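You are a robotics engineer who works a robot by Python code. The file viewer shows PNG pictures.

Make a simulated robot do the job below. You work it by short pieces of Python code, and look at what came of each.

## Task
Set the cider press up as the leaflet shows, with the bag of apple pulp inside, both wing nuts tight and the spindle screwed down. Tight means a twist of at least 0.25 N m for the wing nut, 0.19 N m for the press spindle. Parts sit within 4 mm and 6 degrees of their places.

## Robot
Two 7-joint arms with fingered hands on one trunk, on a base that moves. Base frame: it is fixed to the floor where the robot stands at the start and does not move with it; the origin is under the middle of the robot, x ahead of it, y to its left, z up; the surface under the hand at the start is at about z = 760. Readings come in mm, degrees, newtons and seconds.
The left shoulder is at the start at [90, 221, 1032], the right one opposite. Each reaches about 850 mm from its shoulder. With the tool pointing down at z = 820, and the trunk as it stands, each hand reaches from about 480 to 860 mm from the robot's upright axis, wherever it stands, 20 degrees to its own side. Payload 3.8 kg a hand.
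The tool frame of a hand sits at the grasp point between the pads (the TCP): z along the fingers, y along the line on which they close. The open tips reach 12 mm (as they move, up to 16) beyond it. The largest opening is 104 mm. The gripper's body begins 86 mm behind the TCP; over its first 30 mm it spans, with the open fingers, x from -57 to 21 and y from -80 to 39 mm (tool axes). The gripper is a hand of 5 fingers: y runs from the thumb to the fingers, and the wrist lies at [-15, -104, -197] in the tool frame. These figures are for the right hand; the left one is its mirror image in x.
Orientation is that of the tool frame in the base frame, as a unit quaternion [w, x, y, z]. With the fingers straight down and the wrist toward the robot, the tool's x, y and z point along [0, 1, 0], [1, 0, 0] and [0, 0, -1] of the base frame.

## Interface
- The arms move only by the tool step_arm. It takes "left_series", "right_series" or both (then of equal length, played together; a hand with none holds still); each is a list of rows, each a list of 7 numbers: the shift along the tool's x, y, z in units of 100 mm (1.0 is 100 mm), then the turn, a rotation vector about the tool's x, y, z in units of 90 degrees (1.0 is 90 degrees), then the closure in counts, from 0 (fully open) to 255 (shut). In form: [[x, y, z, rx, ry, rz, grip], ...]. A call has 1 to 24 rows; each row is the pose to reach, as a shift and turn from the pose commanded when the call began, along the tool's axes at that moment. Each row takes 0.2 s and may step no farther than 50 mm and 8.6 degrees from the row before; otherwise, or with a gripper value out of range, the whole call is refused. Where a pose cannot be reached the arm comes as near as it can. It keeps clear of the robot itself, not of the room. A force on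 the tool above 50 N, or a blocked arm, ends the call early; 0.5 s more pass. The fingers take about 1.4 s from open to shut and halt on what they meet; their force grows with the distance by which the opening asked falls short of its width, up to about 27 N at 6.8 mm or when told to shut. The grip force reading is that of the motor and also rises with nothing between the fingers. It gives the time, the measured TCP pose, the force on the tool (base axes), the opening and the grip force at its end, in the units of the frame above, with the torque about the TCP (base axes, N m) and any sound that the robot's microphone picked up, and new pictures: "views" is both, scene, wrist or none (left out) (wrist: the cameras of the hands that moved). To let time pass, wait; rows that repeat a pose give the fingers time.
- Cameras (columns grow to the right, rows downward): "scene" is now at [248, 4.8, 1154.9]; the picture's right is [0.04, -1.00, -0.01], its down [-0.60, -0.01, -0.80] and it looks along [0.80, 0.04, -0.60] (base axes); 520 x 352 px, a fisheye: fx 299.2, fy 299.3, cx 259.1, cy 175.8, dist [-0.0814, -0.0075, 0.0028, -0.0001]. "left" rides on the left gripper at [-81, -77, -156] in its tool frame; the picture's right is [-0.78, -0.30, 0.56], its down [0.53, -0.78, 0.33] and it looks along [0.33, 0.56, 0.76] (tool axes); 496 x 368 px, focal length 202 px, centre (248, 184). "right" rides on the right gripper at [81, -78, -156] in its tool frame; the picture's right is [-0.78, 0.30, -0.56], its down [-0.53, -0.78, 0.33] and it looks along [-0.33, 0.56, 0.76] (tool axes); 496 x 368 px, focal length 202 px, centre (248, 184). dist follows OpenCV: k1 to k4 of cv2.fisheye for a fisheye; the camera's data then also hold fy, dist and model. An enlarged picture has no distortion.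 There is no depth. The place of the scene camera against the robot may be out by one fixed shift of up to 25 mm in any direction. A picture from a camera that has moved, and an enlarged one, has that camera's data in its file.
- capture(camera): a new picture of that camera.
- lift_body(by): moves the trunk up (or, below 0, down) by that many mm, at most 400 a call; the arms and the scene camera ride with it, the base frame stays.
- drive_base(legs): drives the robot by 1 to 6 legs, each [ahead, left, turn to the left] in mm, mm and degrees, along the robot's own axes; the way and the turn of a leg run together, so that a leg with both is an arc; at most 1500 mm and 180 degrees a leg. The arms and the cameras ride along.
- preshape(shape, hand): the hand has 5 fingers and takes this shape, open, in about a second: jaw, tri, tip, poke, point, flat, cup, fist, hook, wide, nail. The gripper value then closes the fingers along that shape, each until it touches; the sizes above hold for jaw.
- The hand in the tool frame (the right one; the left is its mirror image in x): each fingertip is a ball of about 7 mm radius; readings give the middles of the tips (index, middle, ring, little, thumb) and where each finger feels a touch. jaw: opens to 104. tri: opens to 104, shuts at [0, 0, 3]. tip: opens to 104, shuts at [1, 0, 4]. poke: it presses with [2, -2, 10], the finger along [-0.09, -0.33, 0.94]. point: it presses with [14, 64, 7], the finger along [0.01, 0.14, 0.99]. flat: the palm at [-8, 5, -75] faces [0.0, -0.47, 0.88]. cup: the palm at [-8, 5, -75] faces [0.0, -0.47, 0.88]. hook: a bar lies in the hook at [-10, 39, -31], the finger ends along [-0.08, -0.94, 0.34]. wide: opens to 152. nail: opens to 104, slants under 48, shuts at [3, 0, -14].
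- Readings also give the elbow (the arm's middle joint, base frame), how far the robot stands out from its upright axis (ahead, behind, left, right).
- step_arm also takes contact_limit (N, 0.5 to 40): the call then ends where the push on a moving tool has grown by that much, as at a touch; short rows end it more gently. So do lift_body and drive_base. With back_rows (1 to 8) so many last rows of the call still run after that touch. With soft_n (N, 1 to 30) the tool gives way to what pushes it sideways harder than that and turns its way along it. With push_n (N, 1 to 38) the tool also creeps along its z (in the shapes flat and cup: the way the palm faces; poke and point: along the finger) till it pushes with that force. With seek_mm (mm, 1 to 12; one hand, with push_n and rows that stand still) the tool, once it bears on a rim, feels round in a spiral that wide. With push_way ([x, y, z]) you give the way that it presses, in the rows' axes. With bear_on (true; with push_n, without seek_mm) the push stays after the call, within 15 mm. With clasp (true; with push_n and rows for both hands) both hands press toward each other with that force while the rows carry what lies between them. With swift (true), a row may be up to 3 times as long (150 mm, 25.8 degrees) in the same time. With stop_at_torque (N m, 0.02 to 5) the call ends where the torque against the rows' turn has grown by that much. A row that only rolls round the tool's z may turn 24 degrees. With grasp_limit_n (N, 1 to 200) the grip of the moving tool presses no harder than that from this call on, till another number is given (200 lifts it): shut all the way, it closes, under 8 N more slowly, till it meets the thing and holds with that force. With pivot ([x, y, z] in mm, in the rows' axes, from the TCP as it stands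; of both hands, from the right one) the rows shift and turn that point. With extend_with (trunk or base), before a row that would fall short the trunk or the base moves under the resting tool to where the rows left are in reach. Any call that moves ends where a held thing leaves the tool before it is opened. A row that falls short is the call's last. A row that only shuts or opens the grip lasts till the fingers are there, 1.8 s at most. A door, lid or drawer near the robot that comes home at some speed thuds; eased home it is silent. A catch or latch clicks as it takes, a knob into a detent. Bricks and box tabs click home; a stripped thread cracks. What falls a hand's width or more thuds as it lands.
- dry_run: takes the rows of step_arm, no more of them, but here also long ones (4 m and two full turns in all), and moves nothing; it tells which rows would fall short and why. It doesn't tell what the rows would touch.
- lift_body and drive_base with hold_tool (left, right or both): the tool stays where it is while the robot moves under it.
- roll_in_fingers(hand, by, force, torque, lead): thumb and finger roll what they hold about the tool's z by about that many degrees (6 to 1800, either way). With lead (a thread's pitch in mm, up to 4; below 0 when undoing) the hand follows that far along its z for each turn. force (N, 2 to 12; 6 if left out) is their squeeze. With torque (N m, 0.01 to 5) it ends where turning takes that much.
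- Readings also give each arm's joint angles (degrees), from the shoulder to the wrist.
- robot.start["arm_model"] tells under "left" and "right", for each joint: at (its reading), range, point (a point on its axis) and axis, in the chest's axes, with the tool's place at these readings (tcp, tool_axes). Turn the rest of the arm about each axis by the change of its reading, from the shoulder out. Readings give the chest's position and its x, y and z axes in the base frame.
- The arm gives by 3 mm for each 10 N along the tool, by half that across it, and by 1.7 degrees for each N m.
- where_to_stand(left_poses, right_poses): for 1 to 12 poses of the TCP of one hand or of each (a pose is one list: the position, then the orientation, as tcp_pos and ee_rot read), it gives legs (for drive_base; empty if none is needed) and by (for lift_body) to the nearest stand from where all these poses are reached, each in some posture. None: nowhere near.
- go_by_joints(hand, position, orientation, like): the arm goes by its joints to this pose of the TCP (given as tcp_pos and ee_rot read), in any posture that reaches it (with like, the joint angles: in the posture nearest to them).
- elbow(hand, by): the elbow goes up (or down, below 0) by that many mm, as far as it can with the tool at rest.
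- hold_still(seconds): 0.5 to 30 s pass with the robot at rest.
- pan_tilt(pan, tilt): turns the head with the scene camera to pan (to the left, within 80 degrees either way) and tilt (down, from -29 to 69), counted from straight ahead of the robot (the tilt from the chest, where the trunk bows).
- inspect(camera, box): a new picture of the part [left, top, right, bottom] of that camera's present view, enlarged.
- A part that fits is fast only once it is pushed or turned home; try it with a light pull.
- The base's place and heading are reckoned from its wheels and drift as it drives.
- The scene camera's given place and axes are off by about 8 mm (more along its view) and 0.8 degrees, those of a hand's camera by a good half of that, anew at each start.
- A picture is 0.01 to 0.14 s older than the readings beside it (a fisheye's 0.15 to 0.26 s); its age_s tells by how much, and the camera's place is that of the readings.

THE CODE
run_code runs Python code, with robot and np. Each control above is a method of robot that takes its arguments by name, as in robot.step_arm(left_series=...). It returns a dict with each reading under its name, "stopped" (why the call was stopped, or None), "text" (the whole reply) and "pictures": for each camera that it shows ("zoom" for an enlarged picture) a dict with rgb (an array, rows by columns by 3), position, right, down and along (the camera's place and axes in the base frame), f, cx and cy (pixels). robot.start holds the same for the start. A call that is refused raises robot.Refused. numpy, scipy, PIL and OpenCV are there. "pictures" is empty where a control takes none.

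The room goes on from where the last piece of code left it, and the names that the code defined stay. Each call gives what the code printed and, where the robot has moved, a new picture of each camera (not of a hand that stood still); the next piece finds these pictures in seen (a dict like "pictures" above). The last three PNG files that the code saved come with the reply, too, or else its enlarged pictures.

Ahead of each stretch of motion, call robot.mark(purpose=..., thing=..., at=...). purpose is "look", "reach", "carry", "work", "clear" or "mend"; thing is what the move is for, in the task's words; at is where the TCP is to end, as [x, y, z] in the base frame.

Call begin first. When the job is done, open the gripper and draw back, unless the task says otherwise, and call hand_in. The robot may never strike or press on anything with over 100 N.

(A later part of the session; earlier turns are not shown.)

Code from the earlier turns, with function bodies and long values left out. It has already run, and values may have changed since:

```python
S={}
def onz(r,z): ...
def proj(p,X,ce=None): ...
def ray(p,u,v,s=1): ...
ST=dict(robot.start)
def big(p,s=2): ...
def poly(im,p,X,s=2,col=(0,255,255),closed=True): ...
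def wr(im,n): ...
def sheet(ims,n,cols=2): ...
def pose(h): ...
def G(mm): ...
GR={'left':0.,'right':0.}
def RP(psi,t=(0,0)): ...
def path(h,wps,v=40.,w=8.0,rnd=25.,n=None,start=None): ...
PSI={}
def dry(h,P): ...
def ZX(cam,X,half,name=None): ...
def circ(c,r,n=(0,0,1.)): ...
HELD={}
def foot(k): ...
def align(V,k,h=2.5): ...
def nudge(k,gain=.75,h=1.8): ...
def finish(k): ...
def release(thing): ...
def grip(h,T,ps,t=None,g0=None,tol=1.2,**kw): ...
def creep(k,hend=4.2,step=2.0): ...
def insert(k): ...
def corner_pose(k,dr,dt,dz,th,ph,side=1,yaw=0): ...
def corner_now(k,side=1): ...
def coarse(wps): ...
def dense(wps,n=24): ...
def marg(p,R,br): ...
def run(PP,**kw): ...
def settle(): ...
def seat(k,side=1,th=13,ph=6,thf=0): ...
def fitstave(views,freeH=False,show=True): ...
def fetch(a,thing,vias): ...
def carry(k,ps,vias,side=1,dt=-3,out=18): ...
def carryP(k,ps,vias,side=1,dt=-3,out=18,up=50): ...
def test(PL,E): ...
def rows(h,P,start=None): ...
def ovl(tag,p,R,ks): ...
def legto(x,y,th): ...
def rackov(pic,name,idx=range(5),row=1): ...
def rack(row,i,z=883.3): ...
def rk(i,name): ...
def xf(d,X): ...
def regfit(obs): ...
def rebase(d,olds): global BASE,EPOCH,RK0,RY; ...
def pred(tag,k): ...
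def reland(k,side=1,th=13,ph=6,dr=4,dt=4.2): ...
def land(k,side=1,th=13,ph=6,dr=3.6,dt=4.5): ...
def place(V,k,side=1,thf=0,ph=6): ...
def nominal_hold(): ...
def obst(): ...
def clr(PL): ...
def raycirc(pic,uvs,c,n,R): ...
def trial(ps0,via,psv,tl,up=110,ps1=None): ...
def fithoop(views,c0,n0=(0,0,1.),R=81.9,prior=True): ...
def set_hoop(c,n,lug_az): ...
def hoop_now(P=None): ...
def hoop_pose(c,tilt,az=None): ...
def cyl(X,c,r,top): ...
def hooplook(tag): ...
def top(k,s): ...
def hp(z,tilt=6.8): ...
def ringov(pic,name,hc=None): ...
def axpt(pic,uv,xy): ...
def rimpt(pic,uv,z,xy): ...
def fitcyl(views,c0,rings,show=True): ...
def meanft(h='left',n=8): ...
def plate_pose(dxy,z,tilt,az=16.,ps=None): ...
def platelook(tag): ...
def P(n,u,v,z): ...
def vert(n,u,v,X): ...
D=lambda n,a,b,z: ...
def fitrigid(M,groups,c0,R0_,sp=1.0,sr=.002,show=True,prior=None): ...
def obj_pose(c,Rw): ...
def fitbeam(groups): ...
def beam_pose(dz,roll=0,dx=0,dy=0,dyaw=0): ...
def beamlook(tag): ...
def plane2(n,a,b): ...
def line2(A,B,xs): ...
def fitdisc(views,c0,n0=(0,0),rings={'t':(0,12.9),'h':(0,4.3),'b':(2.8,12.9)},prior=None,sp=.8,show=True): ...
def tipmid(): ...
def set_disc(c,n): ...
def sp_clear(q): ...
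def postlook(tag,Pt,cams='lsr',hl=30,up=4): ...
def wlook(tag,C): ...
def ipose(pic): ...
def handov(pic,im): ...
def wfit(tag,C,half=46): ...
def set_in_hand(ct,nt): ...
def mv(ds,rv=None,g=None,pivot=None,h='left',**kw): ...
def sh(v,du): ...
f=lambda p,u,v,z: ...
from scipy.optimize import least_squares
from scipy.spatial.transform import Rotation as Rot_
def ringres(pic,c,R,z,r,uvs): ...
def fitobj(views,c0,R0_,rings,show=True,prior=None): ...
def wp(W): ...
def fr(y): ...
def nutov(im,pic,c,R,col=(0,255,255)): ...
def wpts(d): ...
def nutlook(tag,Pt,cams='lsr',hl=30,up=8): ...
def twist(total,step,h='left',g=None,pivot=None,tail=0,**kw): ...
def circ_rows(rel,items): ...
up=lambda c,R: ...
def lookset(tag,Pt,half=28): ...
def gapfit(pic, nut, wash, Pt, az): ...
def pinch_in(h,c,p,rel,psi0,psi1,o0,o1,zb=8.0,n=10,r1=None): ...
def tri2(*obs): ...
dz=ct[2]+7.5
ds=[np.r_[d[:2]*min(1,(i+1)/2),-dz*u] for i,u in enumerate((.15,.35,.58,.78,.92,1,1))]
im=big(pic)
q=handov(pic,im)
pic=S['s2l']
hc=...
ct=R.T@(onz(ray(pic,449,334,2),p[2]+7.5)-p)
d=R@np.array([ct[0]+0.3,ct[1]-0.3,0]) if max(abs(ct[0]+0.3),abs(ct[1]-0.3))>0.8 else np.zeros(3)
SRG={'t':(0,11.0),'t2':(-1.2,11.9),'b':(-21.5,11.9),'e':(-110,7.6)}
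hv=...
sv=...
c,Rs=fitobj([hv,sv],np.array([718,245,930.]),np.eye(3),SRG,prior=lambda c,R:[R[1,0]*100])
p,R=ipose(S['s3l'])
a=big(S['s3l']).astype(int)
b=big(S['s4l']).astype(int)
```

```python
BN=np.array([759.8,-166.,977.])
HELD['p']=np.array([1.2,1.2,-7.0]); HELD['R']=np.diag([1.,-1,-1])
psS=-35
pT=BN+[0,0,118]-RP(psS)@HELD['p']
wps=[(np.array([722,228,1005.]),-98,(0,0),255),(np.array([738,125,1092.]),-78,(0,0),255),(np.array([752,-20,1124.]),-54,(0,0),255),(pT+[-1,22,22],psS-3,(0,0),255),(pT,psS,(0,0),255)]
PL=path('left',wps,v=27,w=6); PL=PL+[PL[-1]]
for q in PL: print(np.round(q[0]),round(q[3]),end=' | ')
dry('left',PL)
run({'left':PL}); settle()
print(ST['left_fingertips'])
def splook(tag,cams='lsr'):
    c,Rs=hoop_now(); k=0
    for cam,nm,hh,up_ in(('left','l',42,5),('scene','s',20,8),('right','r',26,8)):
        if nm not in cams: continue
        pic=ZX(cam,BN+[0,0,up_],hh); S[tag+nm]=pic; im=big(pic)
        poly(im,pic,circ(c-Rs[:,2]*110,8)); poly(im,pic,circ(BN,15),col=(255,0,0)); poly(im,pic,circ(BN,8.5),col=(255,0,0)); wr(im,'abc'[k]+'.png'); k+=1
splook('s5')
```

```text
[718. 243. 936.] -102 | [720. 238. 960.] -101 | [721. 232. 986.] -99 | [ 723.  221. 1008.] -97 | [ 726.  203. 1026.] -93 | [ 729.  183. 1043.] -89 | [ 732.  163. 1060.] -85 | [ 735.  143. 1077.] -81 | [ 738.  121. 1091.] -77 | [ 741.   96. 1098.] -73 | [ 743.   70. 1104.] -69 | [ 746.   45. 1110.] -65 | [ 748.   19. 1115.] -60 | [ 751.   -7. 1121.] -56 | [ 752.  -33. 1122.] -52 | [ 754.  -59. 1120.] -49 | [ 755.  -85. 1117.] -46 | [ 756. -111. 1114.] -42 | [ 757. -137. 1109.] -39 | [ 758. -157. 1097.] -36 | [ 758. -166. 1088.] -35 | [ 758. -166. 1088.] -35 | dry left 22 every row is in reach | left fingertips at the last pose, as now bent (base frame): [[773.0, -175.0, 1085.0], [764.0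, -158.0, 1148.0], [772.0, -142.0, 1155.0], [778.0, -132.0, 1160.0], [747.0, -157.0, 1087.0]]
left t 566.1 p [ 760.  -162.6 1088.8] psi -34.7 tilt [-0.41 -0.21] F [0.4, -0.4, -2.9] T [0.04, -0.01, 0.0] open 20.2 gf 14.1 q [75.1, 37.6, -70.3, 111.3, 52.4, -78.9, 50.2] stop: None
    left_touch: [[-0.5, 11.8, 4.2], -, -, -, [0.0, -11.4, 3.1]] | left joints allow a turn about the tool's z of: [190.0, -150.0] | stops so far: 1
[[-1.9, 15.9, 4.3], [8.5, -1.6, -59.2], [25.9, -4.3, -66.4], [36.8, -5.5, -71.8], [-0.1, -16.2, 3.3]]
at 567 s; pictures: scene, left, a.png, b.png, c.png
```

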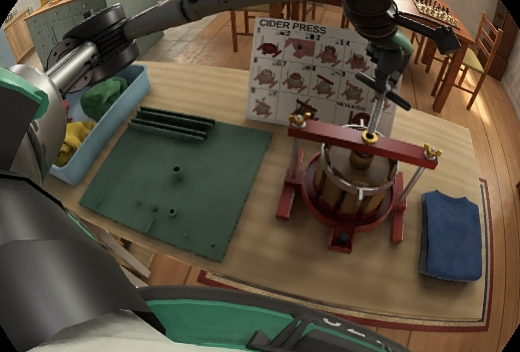

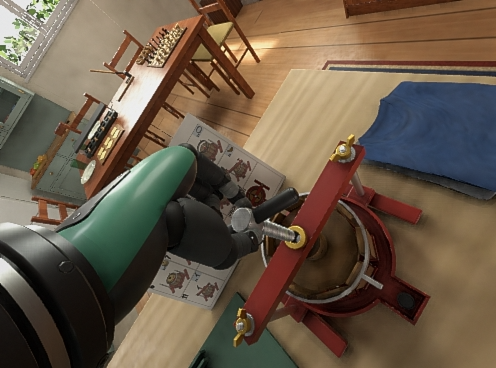

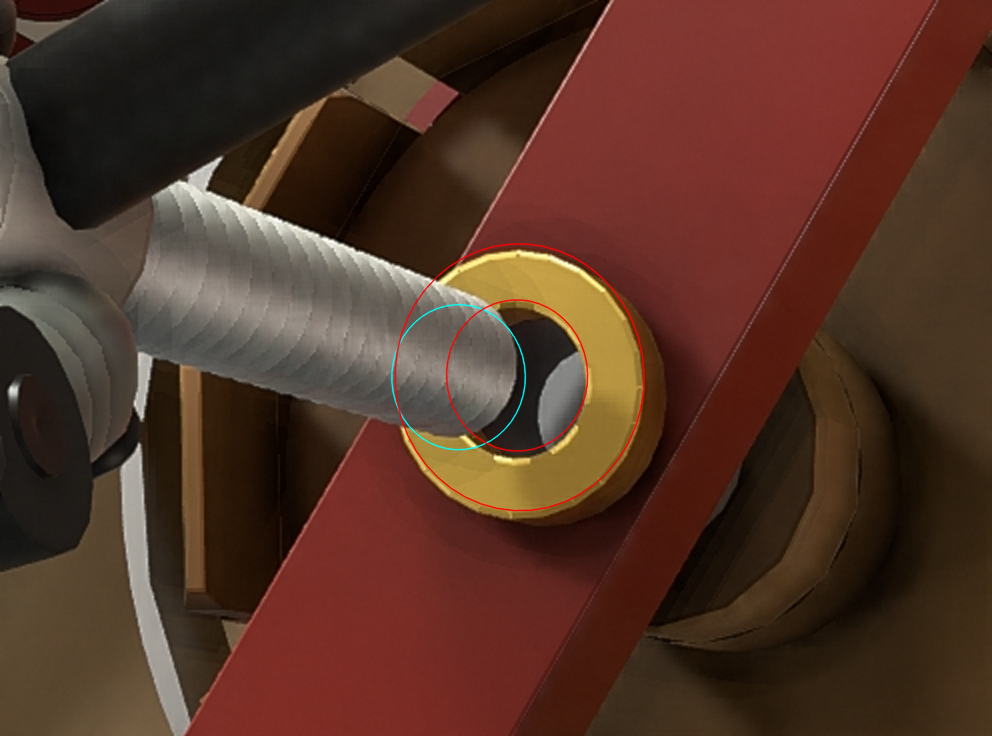

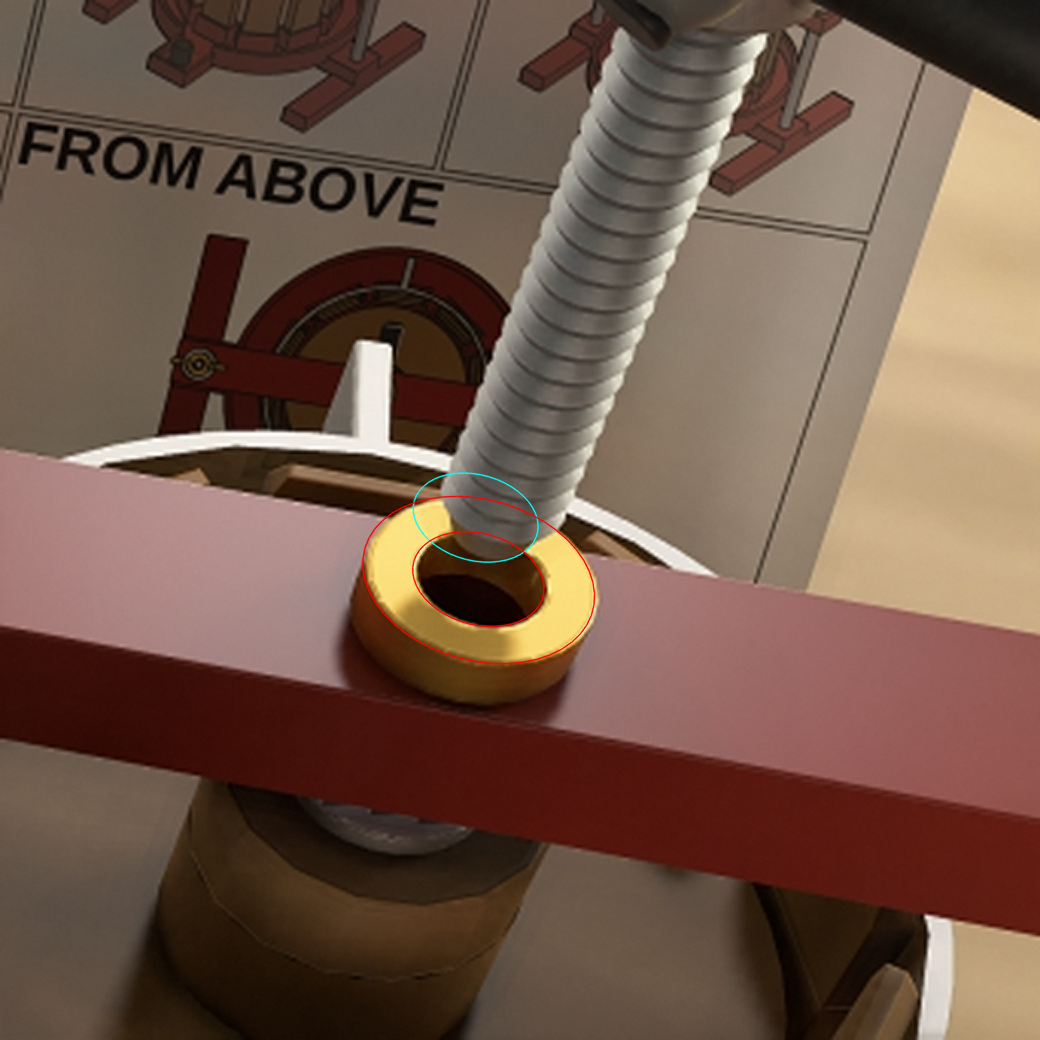

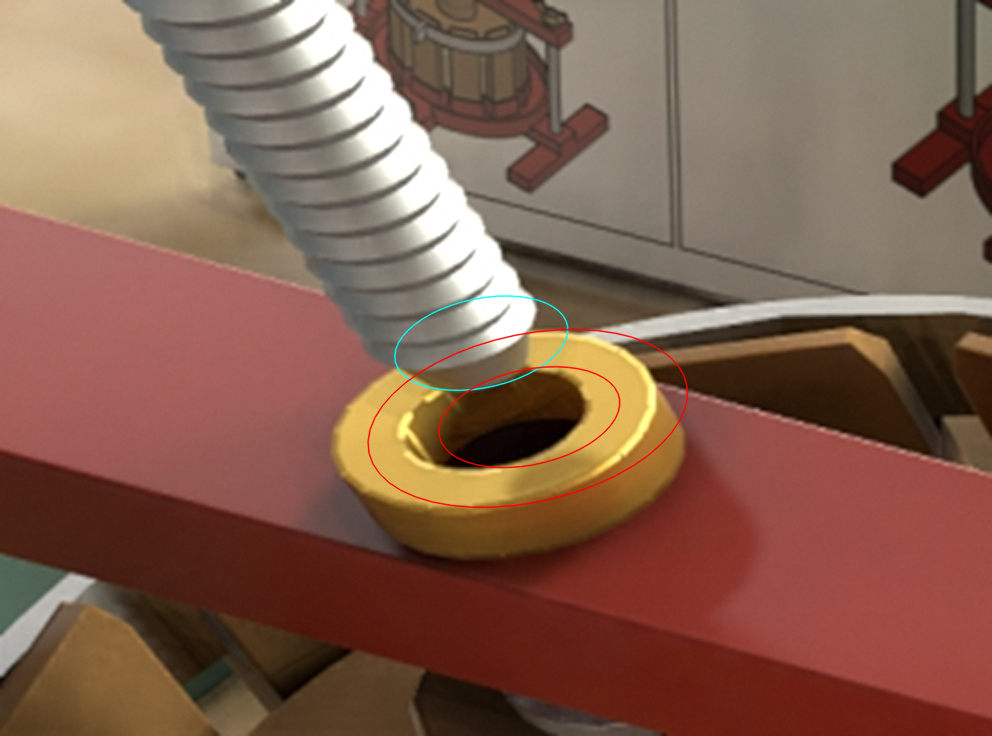

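```python
def fitaxis(views,tip0):
    def fr(y):
        c=tip0+y[:3]; n=np.array([y[3]/100,y[4]/100,1.]); n/=np.linalg.norm(n); R=Rot_.from_rotvec(np.cross([0,0,1.],n)).as_matrix(); r=[]
        for pic,d in views:
            du=np.array(d['du']); A=np.array(proj(pic,c)).ravel()*2+du; B=np.array(proj(pic,c+n*80)).ravel()*2+du; t=(B-A)/np.linalg.norm(B-A)
            for uv in d['ax']: e=np.array(uv)-A; r.append(e[0]*t[1]-e[1]*t[0])
            r+=[0.6*a for a in ringres(pic,c,R,0,8,[np.array(u)-du for u in d.get('ring',[])])]
        return np.array(r)
    o=least_squares(lambda y:fr(y-100),np.full(5,100.),diff_step=1e-3); y=o.x-100
    print('last ring',np.round(tip0+y[:3]-BN,2),'lean deg',np.round(np.degrees(y[3:]/100),2),'rms %.1f'%np.sqrt(np.mean(o.fun**2))); return tip0+y[:3],y[3:]/100
vl=(S['s5l'],{'du':(1,6),'ax':[(163,265),(460,366)],'ring':[(505,322),(517,372),(500,412),(465,433)]})
vs=(S['s5s'],{'du':(1,1),'ax':[(686,52),(503,507)],'ring':[(442,495),(460,530),(500,546),(540,540),(565,520)]})
vr=(S['s5r'],{'du':(-32,1),'ax':[(256,32),(450,331)],'ring':[(368,355),(410,371),(470,364),(515,342),(535,315)]})
fitaxis([vs,vr],BN+[0,0,10]); tipc,lean=fitaxis([vl,vs,vr],BN+[0,0,10])
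```

```text
last ring [ 1.59  0.7  12.98] lean deg [1.33 1.09] rms 0.8
last ring [ 1.95  0.94 12.92] lean deg [0.84 1.09] rms 1.9
at 567 s; pictures: none, as the robot has not moved
```

```python
p,R=pose('left'); piv=np.array([1.2,1.2,100.])
n_=np.array([lean[0],lean[1],1.]); ax=np.degrees(np.cross(n_,[0,0,1.])); print(ax)
zs=(2,4.5,7,8.5,10,11.5,13,15,18,22,26,30,34,38,42,46)
mv([np.array([-1.8,-0.85,0])*min(1,(i+1)/2)+[0,0,-z] for i,z in enumerate(zs)],rv=[ax*min(1,(i+1)/2) for i in range(len(zs))],pivot=piv,contact_limit=2.5)
print(ST['left_fingertips'])
splook('s6')
```

```text
[ 1.09 -0.84  0.  ]
left t 568.8 p [ 758.1 -166.6 1077.2] psi -34.7 tilt [-0.13  1.23] F [0.4, -0.1, -1.1] T [-0.02, 0.02, -0.02] open 19.2 gf 13.3 q [74.5, 36.6, -71.6, 111.4, 50.2, -79.4, 51.0] stop: stopped in row 8 (left hand): the force on the tool changed by as much as was asked; the commanded pose now lies on the row's line, as far along as the tool got
    left_touch: [[-0.3, 10.7, 3.3], -, -, -, [0.0, -12.7, 3.8]] | left joints allow a turn about the tool's z of: [190.0, -140.0] | stops so far: 1 | stopped in row 8 (left hand): the force on the tool changed by as much as was asked; the commanded pose now lies on the row's line, as far along as the tool got
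[[-0.6, 15.8, 4.2], [8.5, -1.6, -59.2], [25.9, -4.3, -66.4], [36.8, -5.5, -71.8], [-1.1, -16.3, 3.3]]
at 569 s; pictures: scene, left, a.png, b.png, c.png
```

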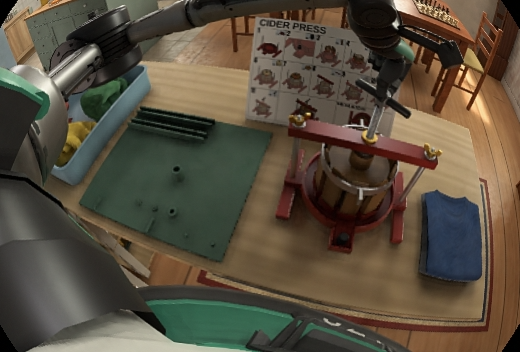

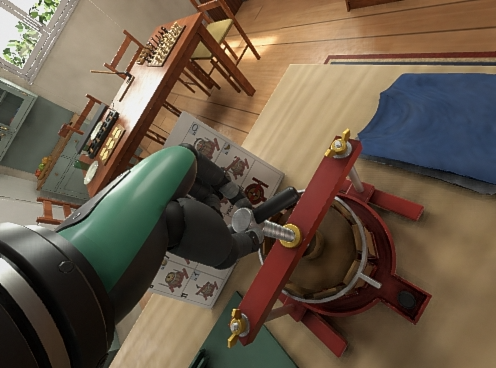

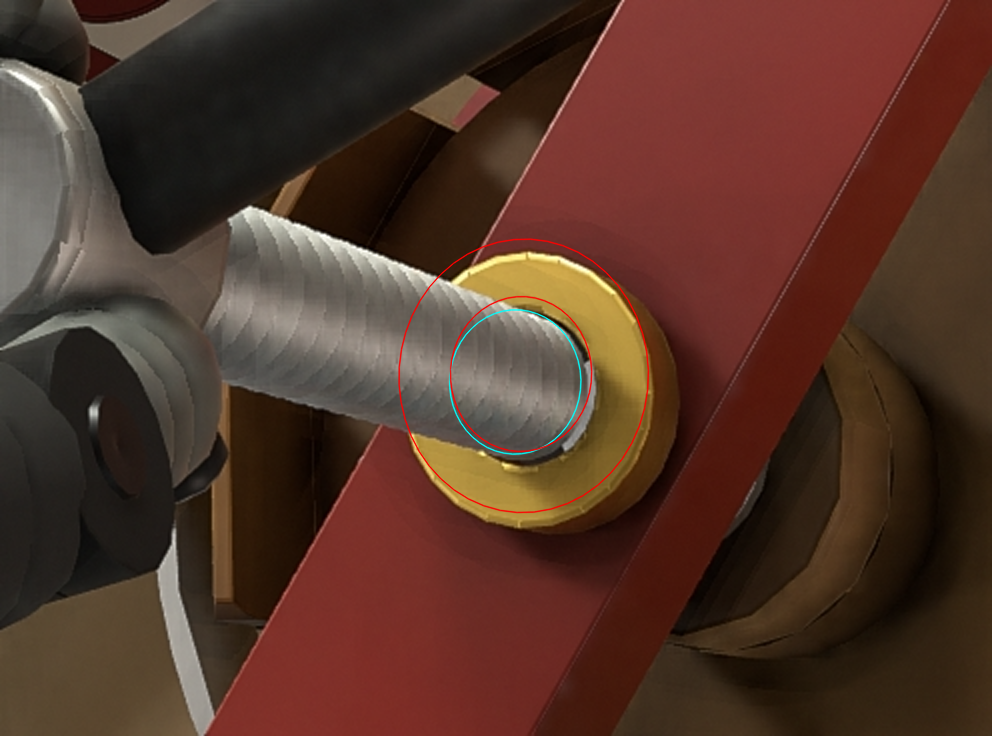

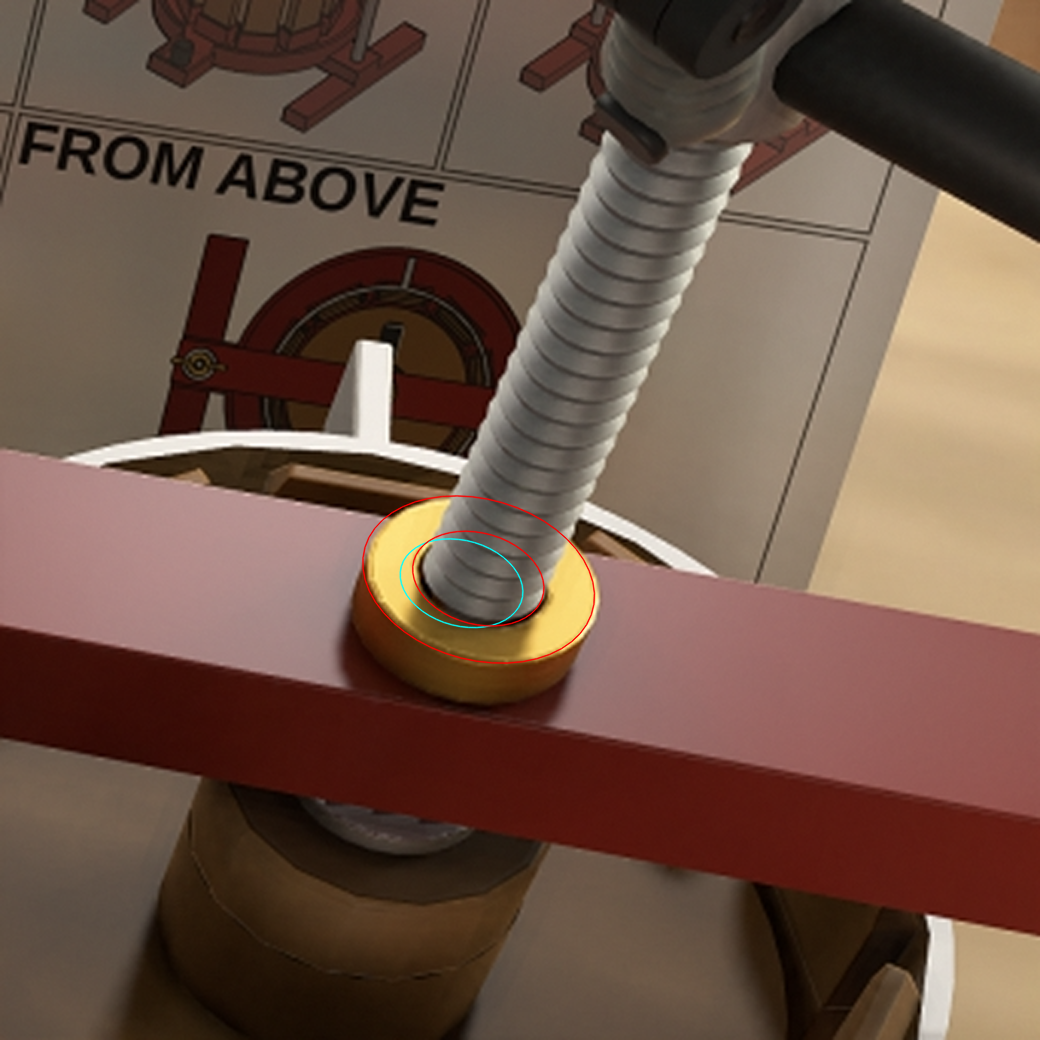

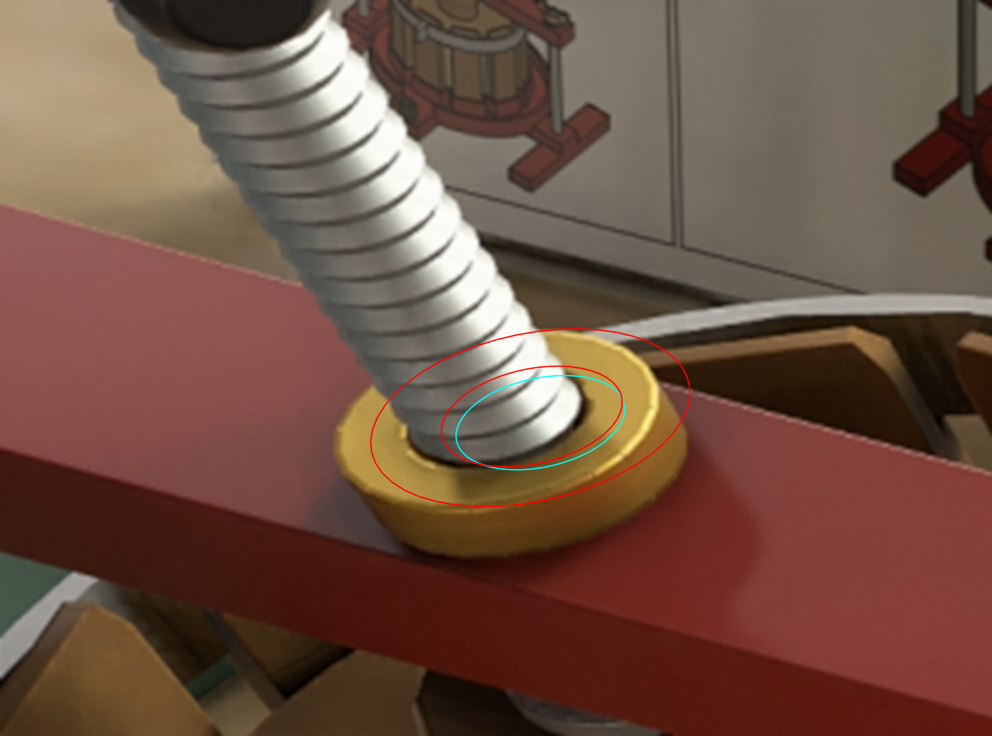

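```python
vl=(S['s6l'],{'du':(6,13),'ax':[(226,295),(510,381)],'ring':[(560,325),(586,385),(570,435),(525,457)]})
vs=(S['s6s'],{'du':(2,2),'ax':[(672,165),(484,572)],'ring':[(424,572),(445,605),(490,620),(530,610),(547,588)]})
vr=(S['s6r'],{'du':(-32,1),'ax':[(248,55),(495,418)],'ring':[(412,435),(460,461),(520,452),(565,428),(582,400)]})
fitaxis([vs,vr],BN+[0,0,1]); tipc,lean=fitaxis([vl,vs,vr],BN+[0,0,1])
print(ST['left_force'],pose('left')[0])
```

```text
last ring [-0.37 -0.08  1.16] lean deg [-0.79 -0.2 ] rms 1.2
last ring [-0.15 -0.02  1.17] lean deg [-1.09  0.14] rms 2.0
[0.4, -0.1, -1.1] [ 758.1 -166.6 1077.2]
at 569 s; pictures: none, as the robot has not moved
```

```python
robot.mark(purpose='work',thing='press spindle',at=[760,-166,1042])
p,R=pose('left'); ax=np.degrees(np.cross(-R[:,2],[0,0,1.]))*0.9; print(ax)
mv([np.zeros(3)]*7,rv=[ax*.5]+[ax]*6,pivot=[1.2,1.2,100.],push_n=2.5)
print(ST['left_fingertips'])
splook('s7',cams='sr')
```

```text
[-0.84  0.72  0.  ]
left t 570.3 p [ 758.6 -166.4 1077. ] psi -34.8 tilt [-0.    0.26] F [-1.0, -1.6, 0.0] T [0.0, 0.01, -0.01] open 18.8 gf 13.7 q [74.1, 37.0, -71.2, 111.3, 50.8, -78.7, 50.8] stop: None
    left_mean force: [-1.22, -0.84, 0.24] | left_touch: [[0.2, 10.8, 4.7], -, -, -, [0.2, -11.6, 2.7]] | right_mean force: [0.07, 0.09, 0.09] | left joints allow a turn about the tool's z of: [190.0, -140.0] | stops so far: 1
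[[-0.6, 15.8, 4.2], [8.5, -1.6, -59.2], [25.9, -4.3, -66.4], [36.8, -5.5, -71.8], [-2.2, -16.5, 3.1]]
at 570 s; pictures: scene, a.png, b.png
```

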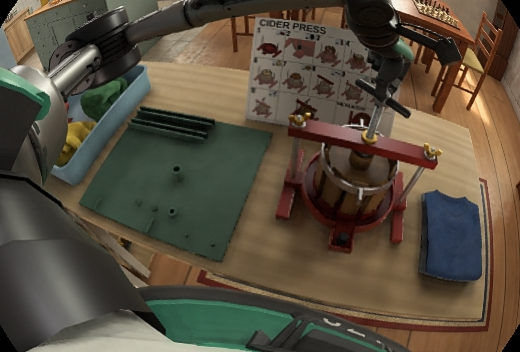

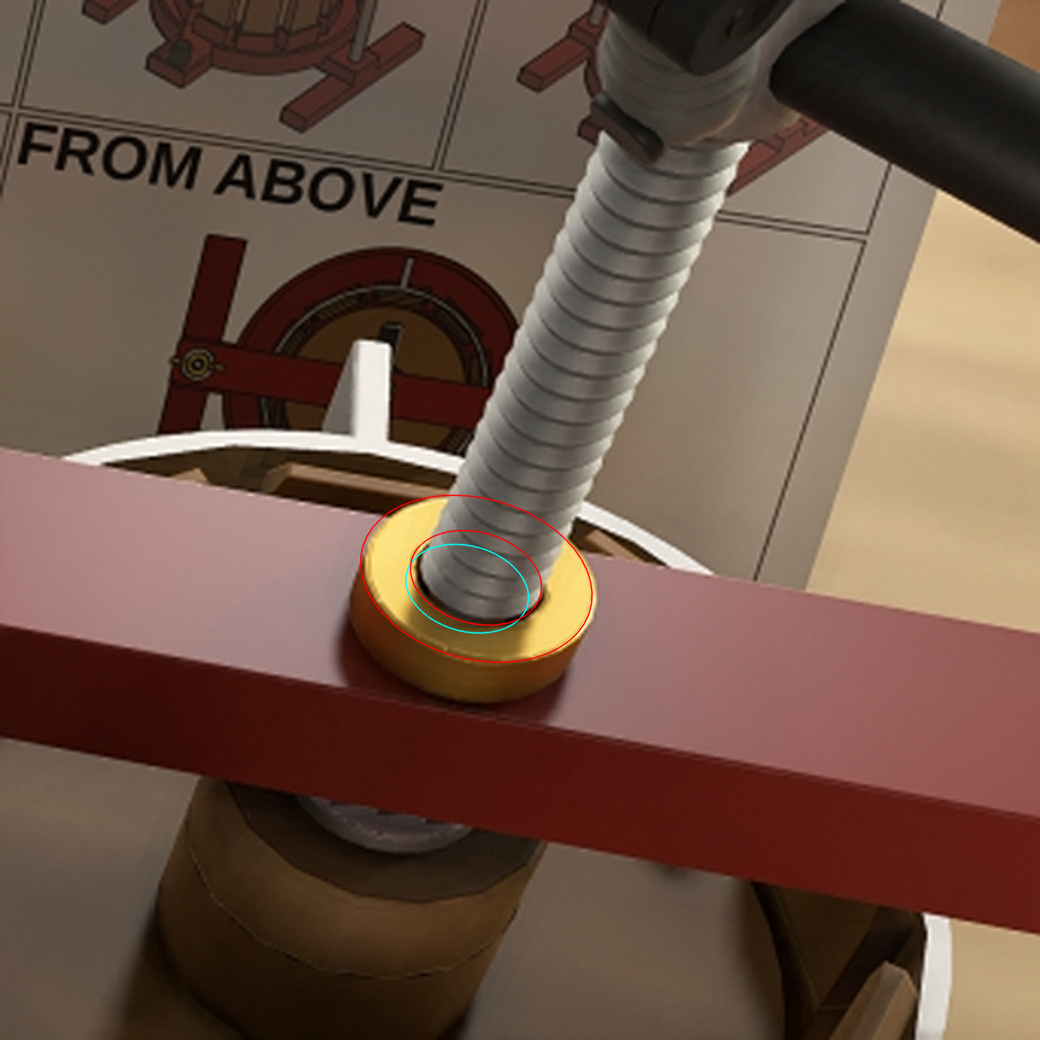

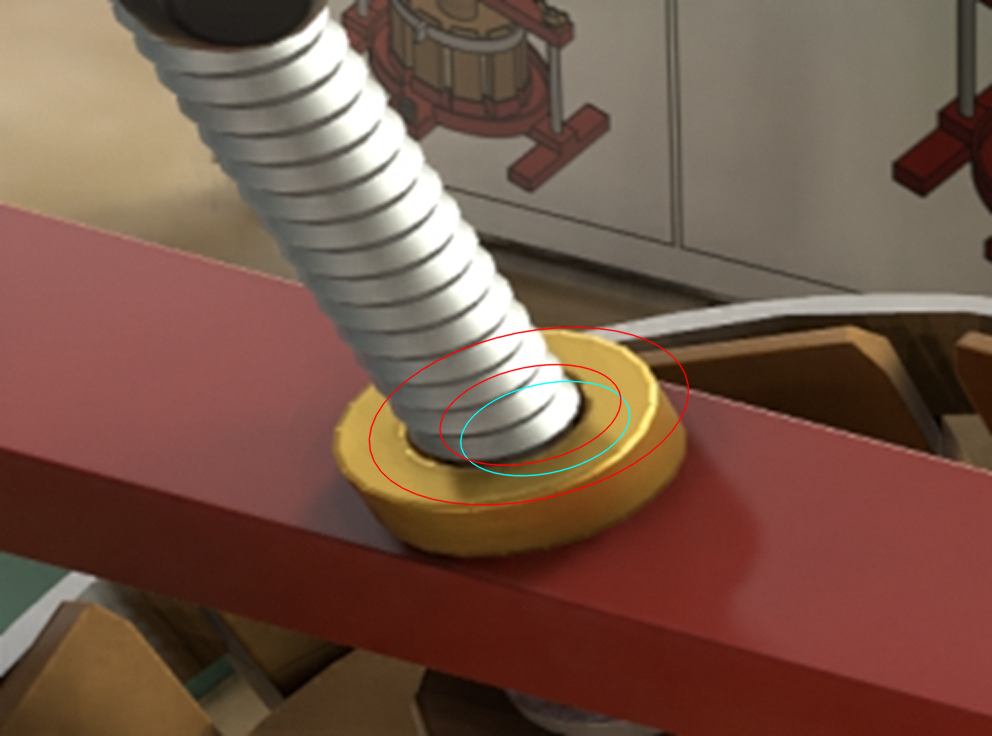

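```python
S['s7h']=ZX('right',BN+[0,0,60],62); S['s7g']=ZX('scene',BN+[0,0,55],45)
r=twist(150,12.5,pivot=[0.8,0.6,0],push_n=2.5,stop_at_torque=0.15); PSI['left']=-185.
print(ST['left_fingertips'])
S['s8h']=ZX('right',BN+[0,0,60],62); S['s8g']=ZX('scene',BN+[0,0,55],45)
sheet([big(S['s7h']),big(S['s8h'])],'a.png'); sheet([big(S['s7g'])[:,100:1000],big(S['s8g'])[:,100:1000]],'b.png')
S['s8l']=ZX('left',tipmid()-[0,0,25],70); wr(big(S['s8l']),'c.png')
```

```text
left t 573.3 p [ 759.6 -162.9 1074.8] psi 175.4 tilt [-0.32  0.01] F [-0.1, 2.6, -1.9] T [0.01, 0.02, 0.03] open 19.1 gf 13.7 q [88.8, 3.2, -83.5, 39.5, 112.4, -116.2, -126.3] stop: None
    left_touch: [[-0.5, 11.0, 4.3], -, -, -, [0.8, -9.8, 3.0]] | left joints allow a turn about the tool's z of: [40.0, -290.0] | stops so far: 1
[[-2.0, 15.9, 3.9], [8.5, -1.6, -59.2], [25.9, -4.3, -66.4], [36.8, -5.5, -71.8], [0.3, -16.2, 3.6]]
at 573 s; pictures: scene, left, a.png, b.png, c.png
```

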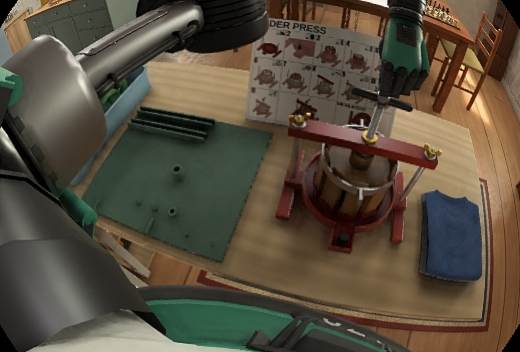

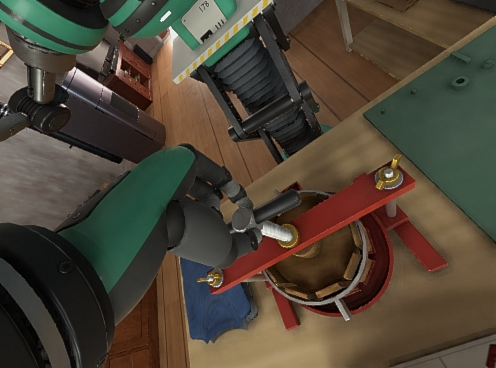

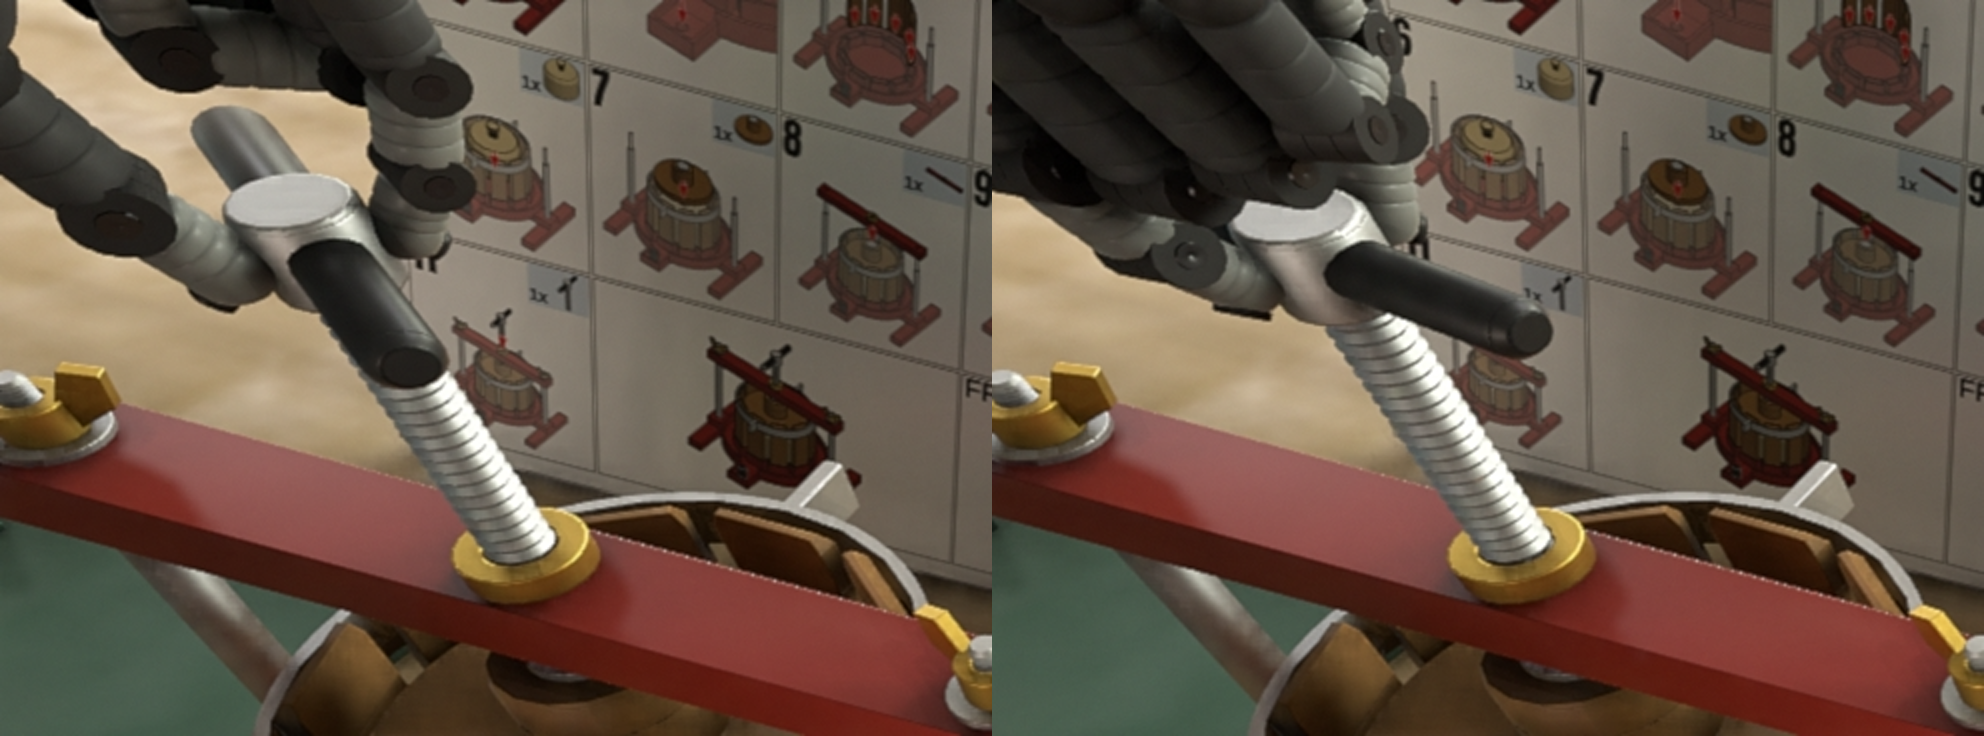

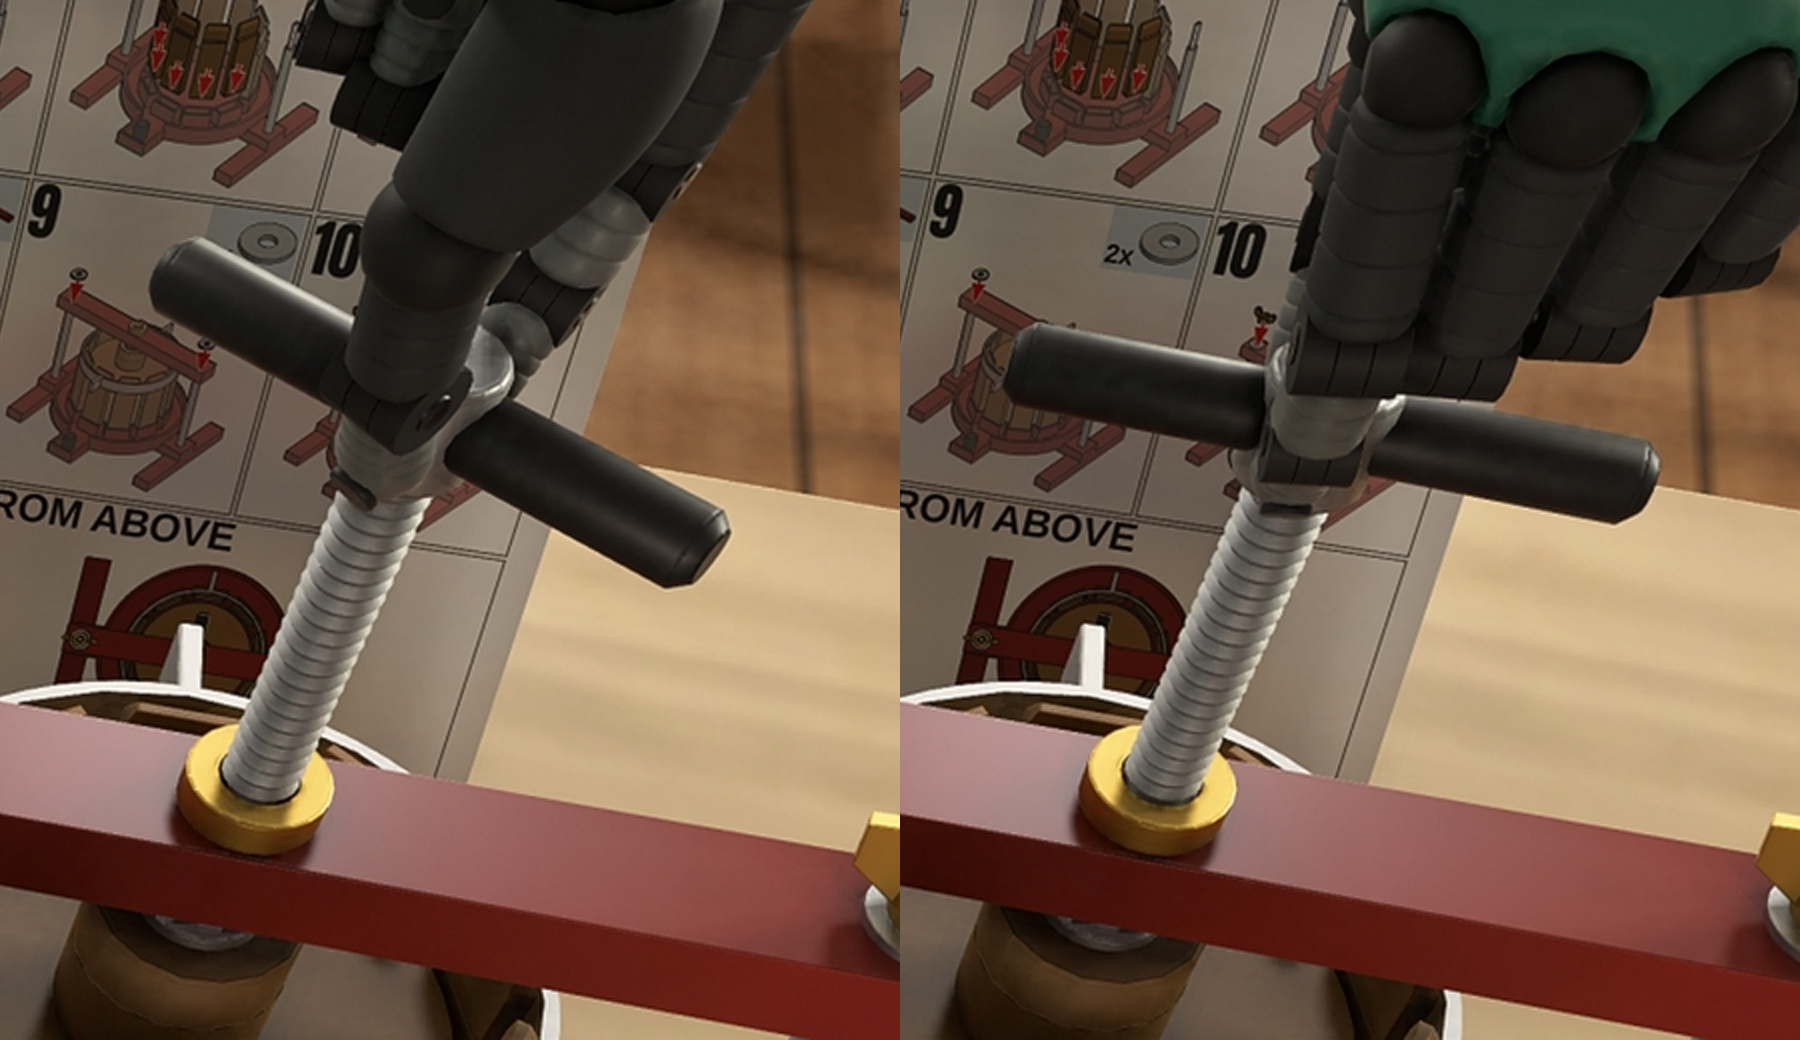

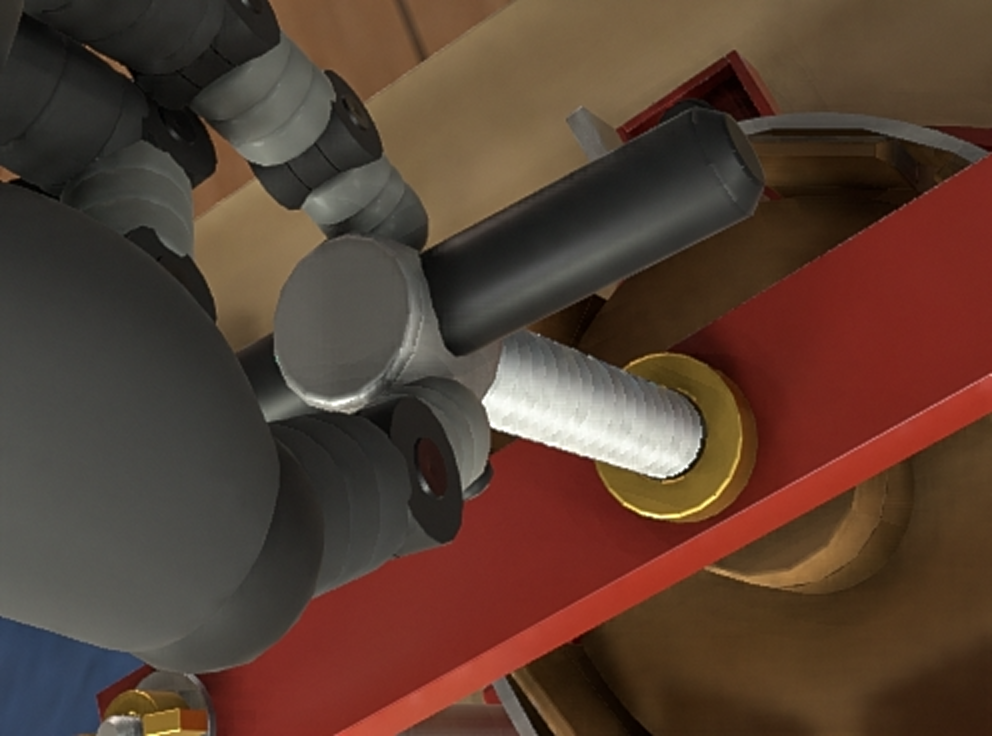

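```python
def headz(pic,top,bn):
    # height of the head's top over the brass nut's top, both taken as points on one vertical axis
    du=np.array(bn)-np.array(proj(pic,BN)).ravel()*2
    zs=np.linspace(1000,1100,1001); U=np.array([np.array(proj(pic,np.array([BN[0],BN[1],z]))).ravel()*2+du for z in zs[::5]])
    d=np.linalg.norm(U-np.array(top),axis=1); i=int(np.argmin(d)); return round(float(zs[::5][i]),1),round(float(d[i]),1)
print('before',headz(S['s7h'],(288,201),(523,545)))
print('after',headz(S['s8h'],(1295-992,216),(1519-992,546)))
# handle ends in the scene pictures
for nm,a,b,bn in(('s7g',(168+100,268),(709+100,553),(259+100,779)),('s8g',(1018-900+100,364),(1650-900+100,481),(1162-900+100,779))):
    pic=S[nm]; du=np.array(bn)-np.array(proj(pic,BN)).ravel()*2
    def fr(y):
        e=np.array([np.cos(np.radians(y[1])),np.sin(np.radians(y[1])),0])*y[2]; c=np.array([BN[0],BN[1],y[0]])
        return np.r_[np.array(proj(pic,c+e)).ravel()*2+du-a,np.array(proj(pic,c-e)).ravel()*2+du-b]
    o=least_squares(fr,[1070,70,52],diff_step=1e-4); print(nm,np.round(o.x,1),np.round(o.fun,1))
print(ST['left_joint angles'])
```

```text
before (1085.5, 4.1)
after (1080.5, 1.6)
s7g [1074.4   56.9   54.1] [1.5 0.9 1.4 0.5]
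s8g [1071.    84.9   54.3] [-3.6 -2.  -3.4 -1.1]
[88.8, 3.2, -83.5, 39.5, 112.4, -116.2, -126.3]
at 573 s; pictures: none, as the robot has not moved
```

```python
g=float(G(90)); mv([np.zeros(3)],g=g,grasp_limit_n=20); settle()
print(ST['left_fingertips'],ST['left_opening'],pose('left')[0])
BALL=np.array(ST['left_fingertips'][0]); assert 48<BALL[1]<57
p,R=pose('left'); R=RP(-184.8)
rel=R@(BALL-np.array([0.8,0.6,0])); rel[2]=0; a0=np.degrees(np.arctan2(rel[1],rel[0])); a0=a0 if a0>0 else a0+360; print(rel,a0)
RB=29.; LEAD=10.
items=[(a0-8,43,-0.7),(a0-24,34,-1.5),(a0-48,RB+.5,-2)]+[(a0-60-30*i,RB,-2-LEAD*i/12) for i in range(0,19)]
ds=circ_rows(rel,items); rv=[np.array([0,0,5.8*(i+1)]) for i in range(len(ds))]
S['s9g']=ZX('scene',BN+[0,0,55],45); wr(big(S['s9g']),'a.png')
print(items[-1],rv[-1])
```

```text
left t 575.2 p [ 761.3 -166.1 1074.6] psi 175.2 tilt [ 0.08 -0.08] F [-0.3, 0.8, 0.0] T [0.02, -0.01, 0.01] open 89.5 gf 0.0 q [89.0, 2.9, -83.6, 39.4, 112.2, -116.1, -126.2] stop: None
    left_mean force: [-0.28, 1.04, -0.19] | right_mean force: [0.02, -0.19, 0.03] | left joints allow a turn about the tool's z of: [40.0, -290.0] | stops so far: 1
[[0.0, 51.8, 4.5], [9.3, -3.1, -47.0], [25.0, -7.0, -54.3], [36.1, -9.1, -61.1], [0.4, -53.2, 3.0]] 89.5 [ 761.4 -166.1 1074.6]
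[-50.95   5.08   0.  ] 174.30482628978893
(np.float64(-425.69517371021107), 29.0, -17.0) [  0.    0.  127.6]
at 576 s; pictures: scene, left, a.png
```

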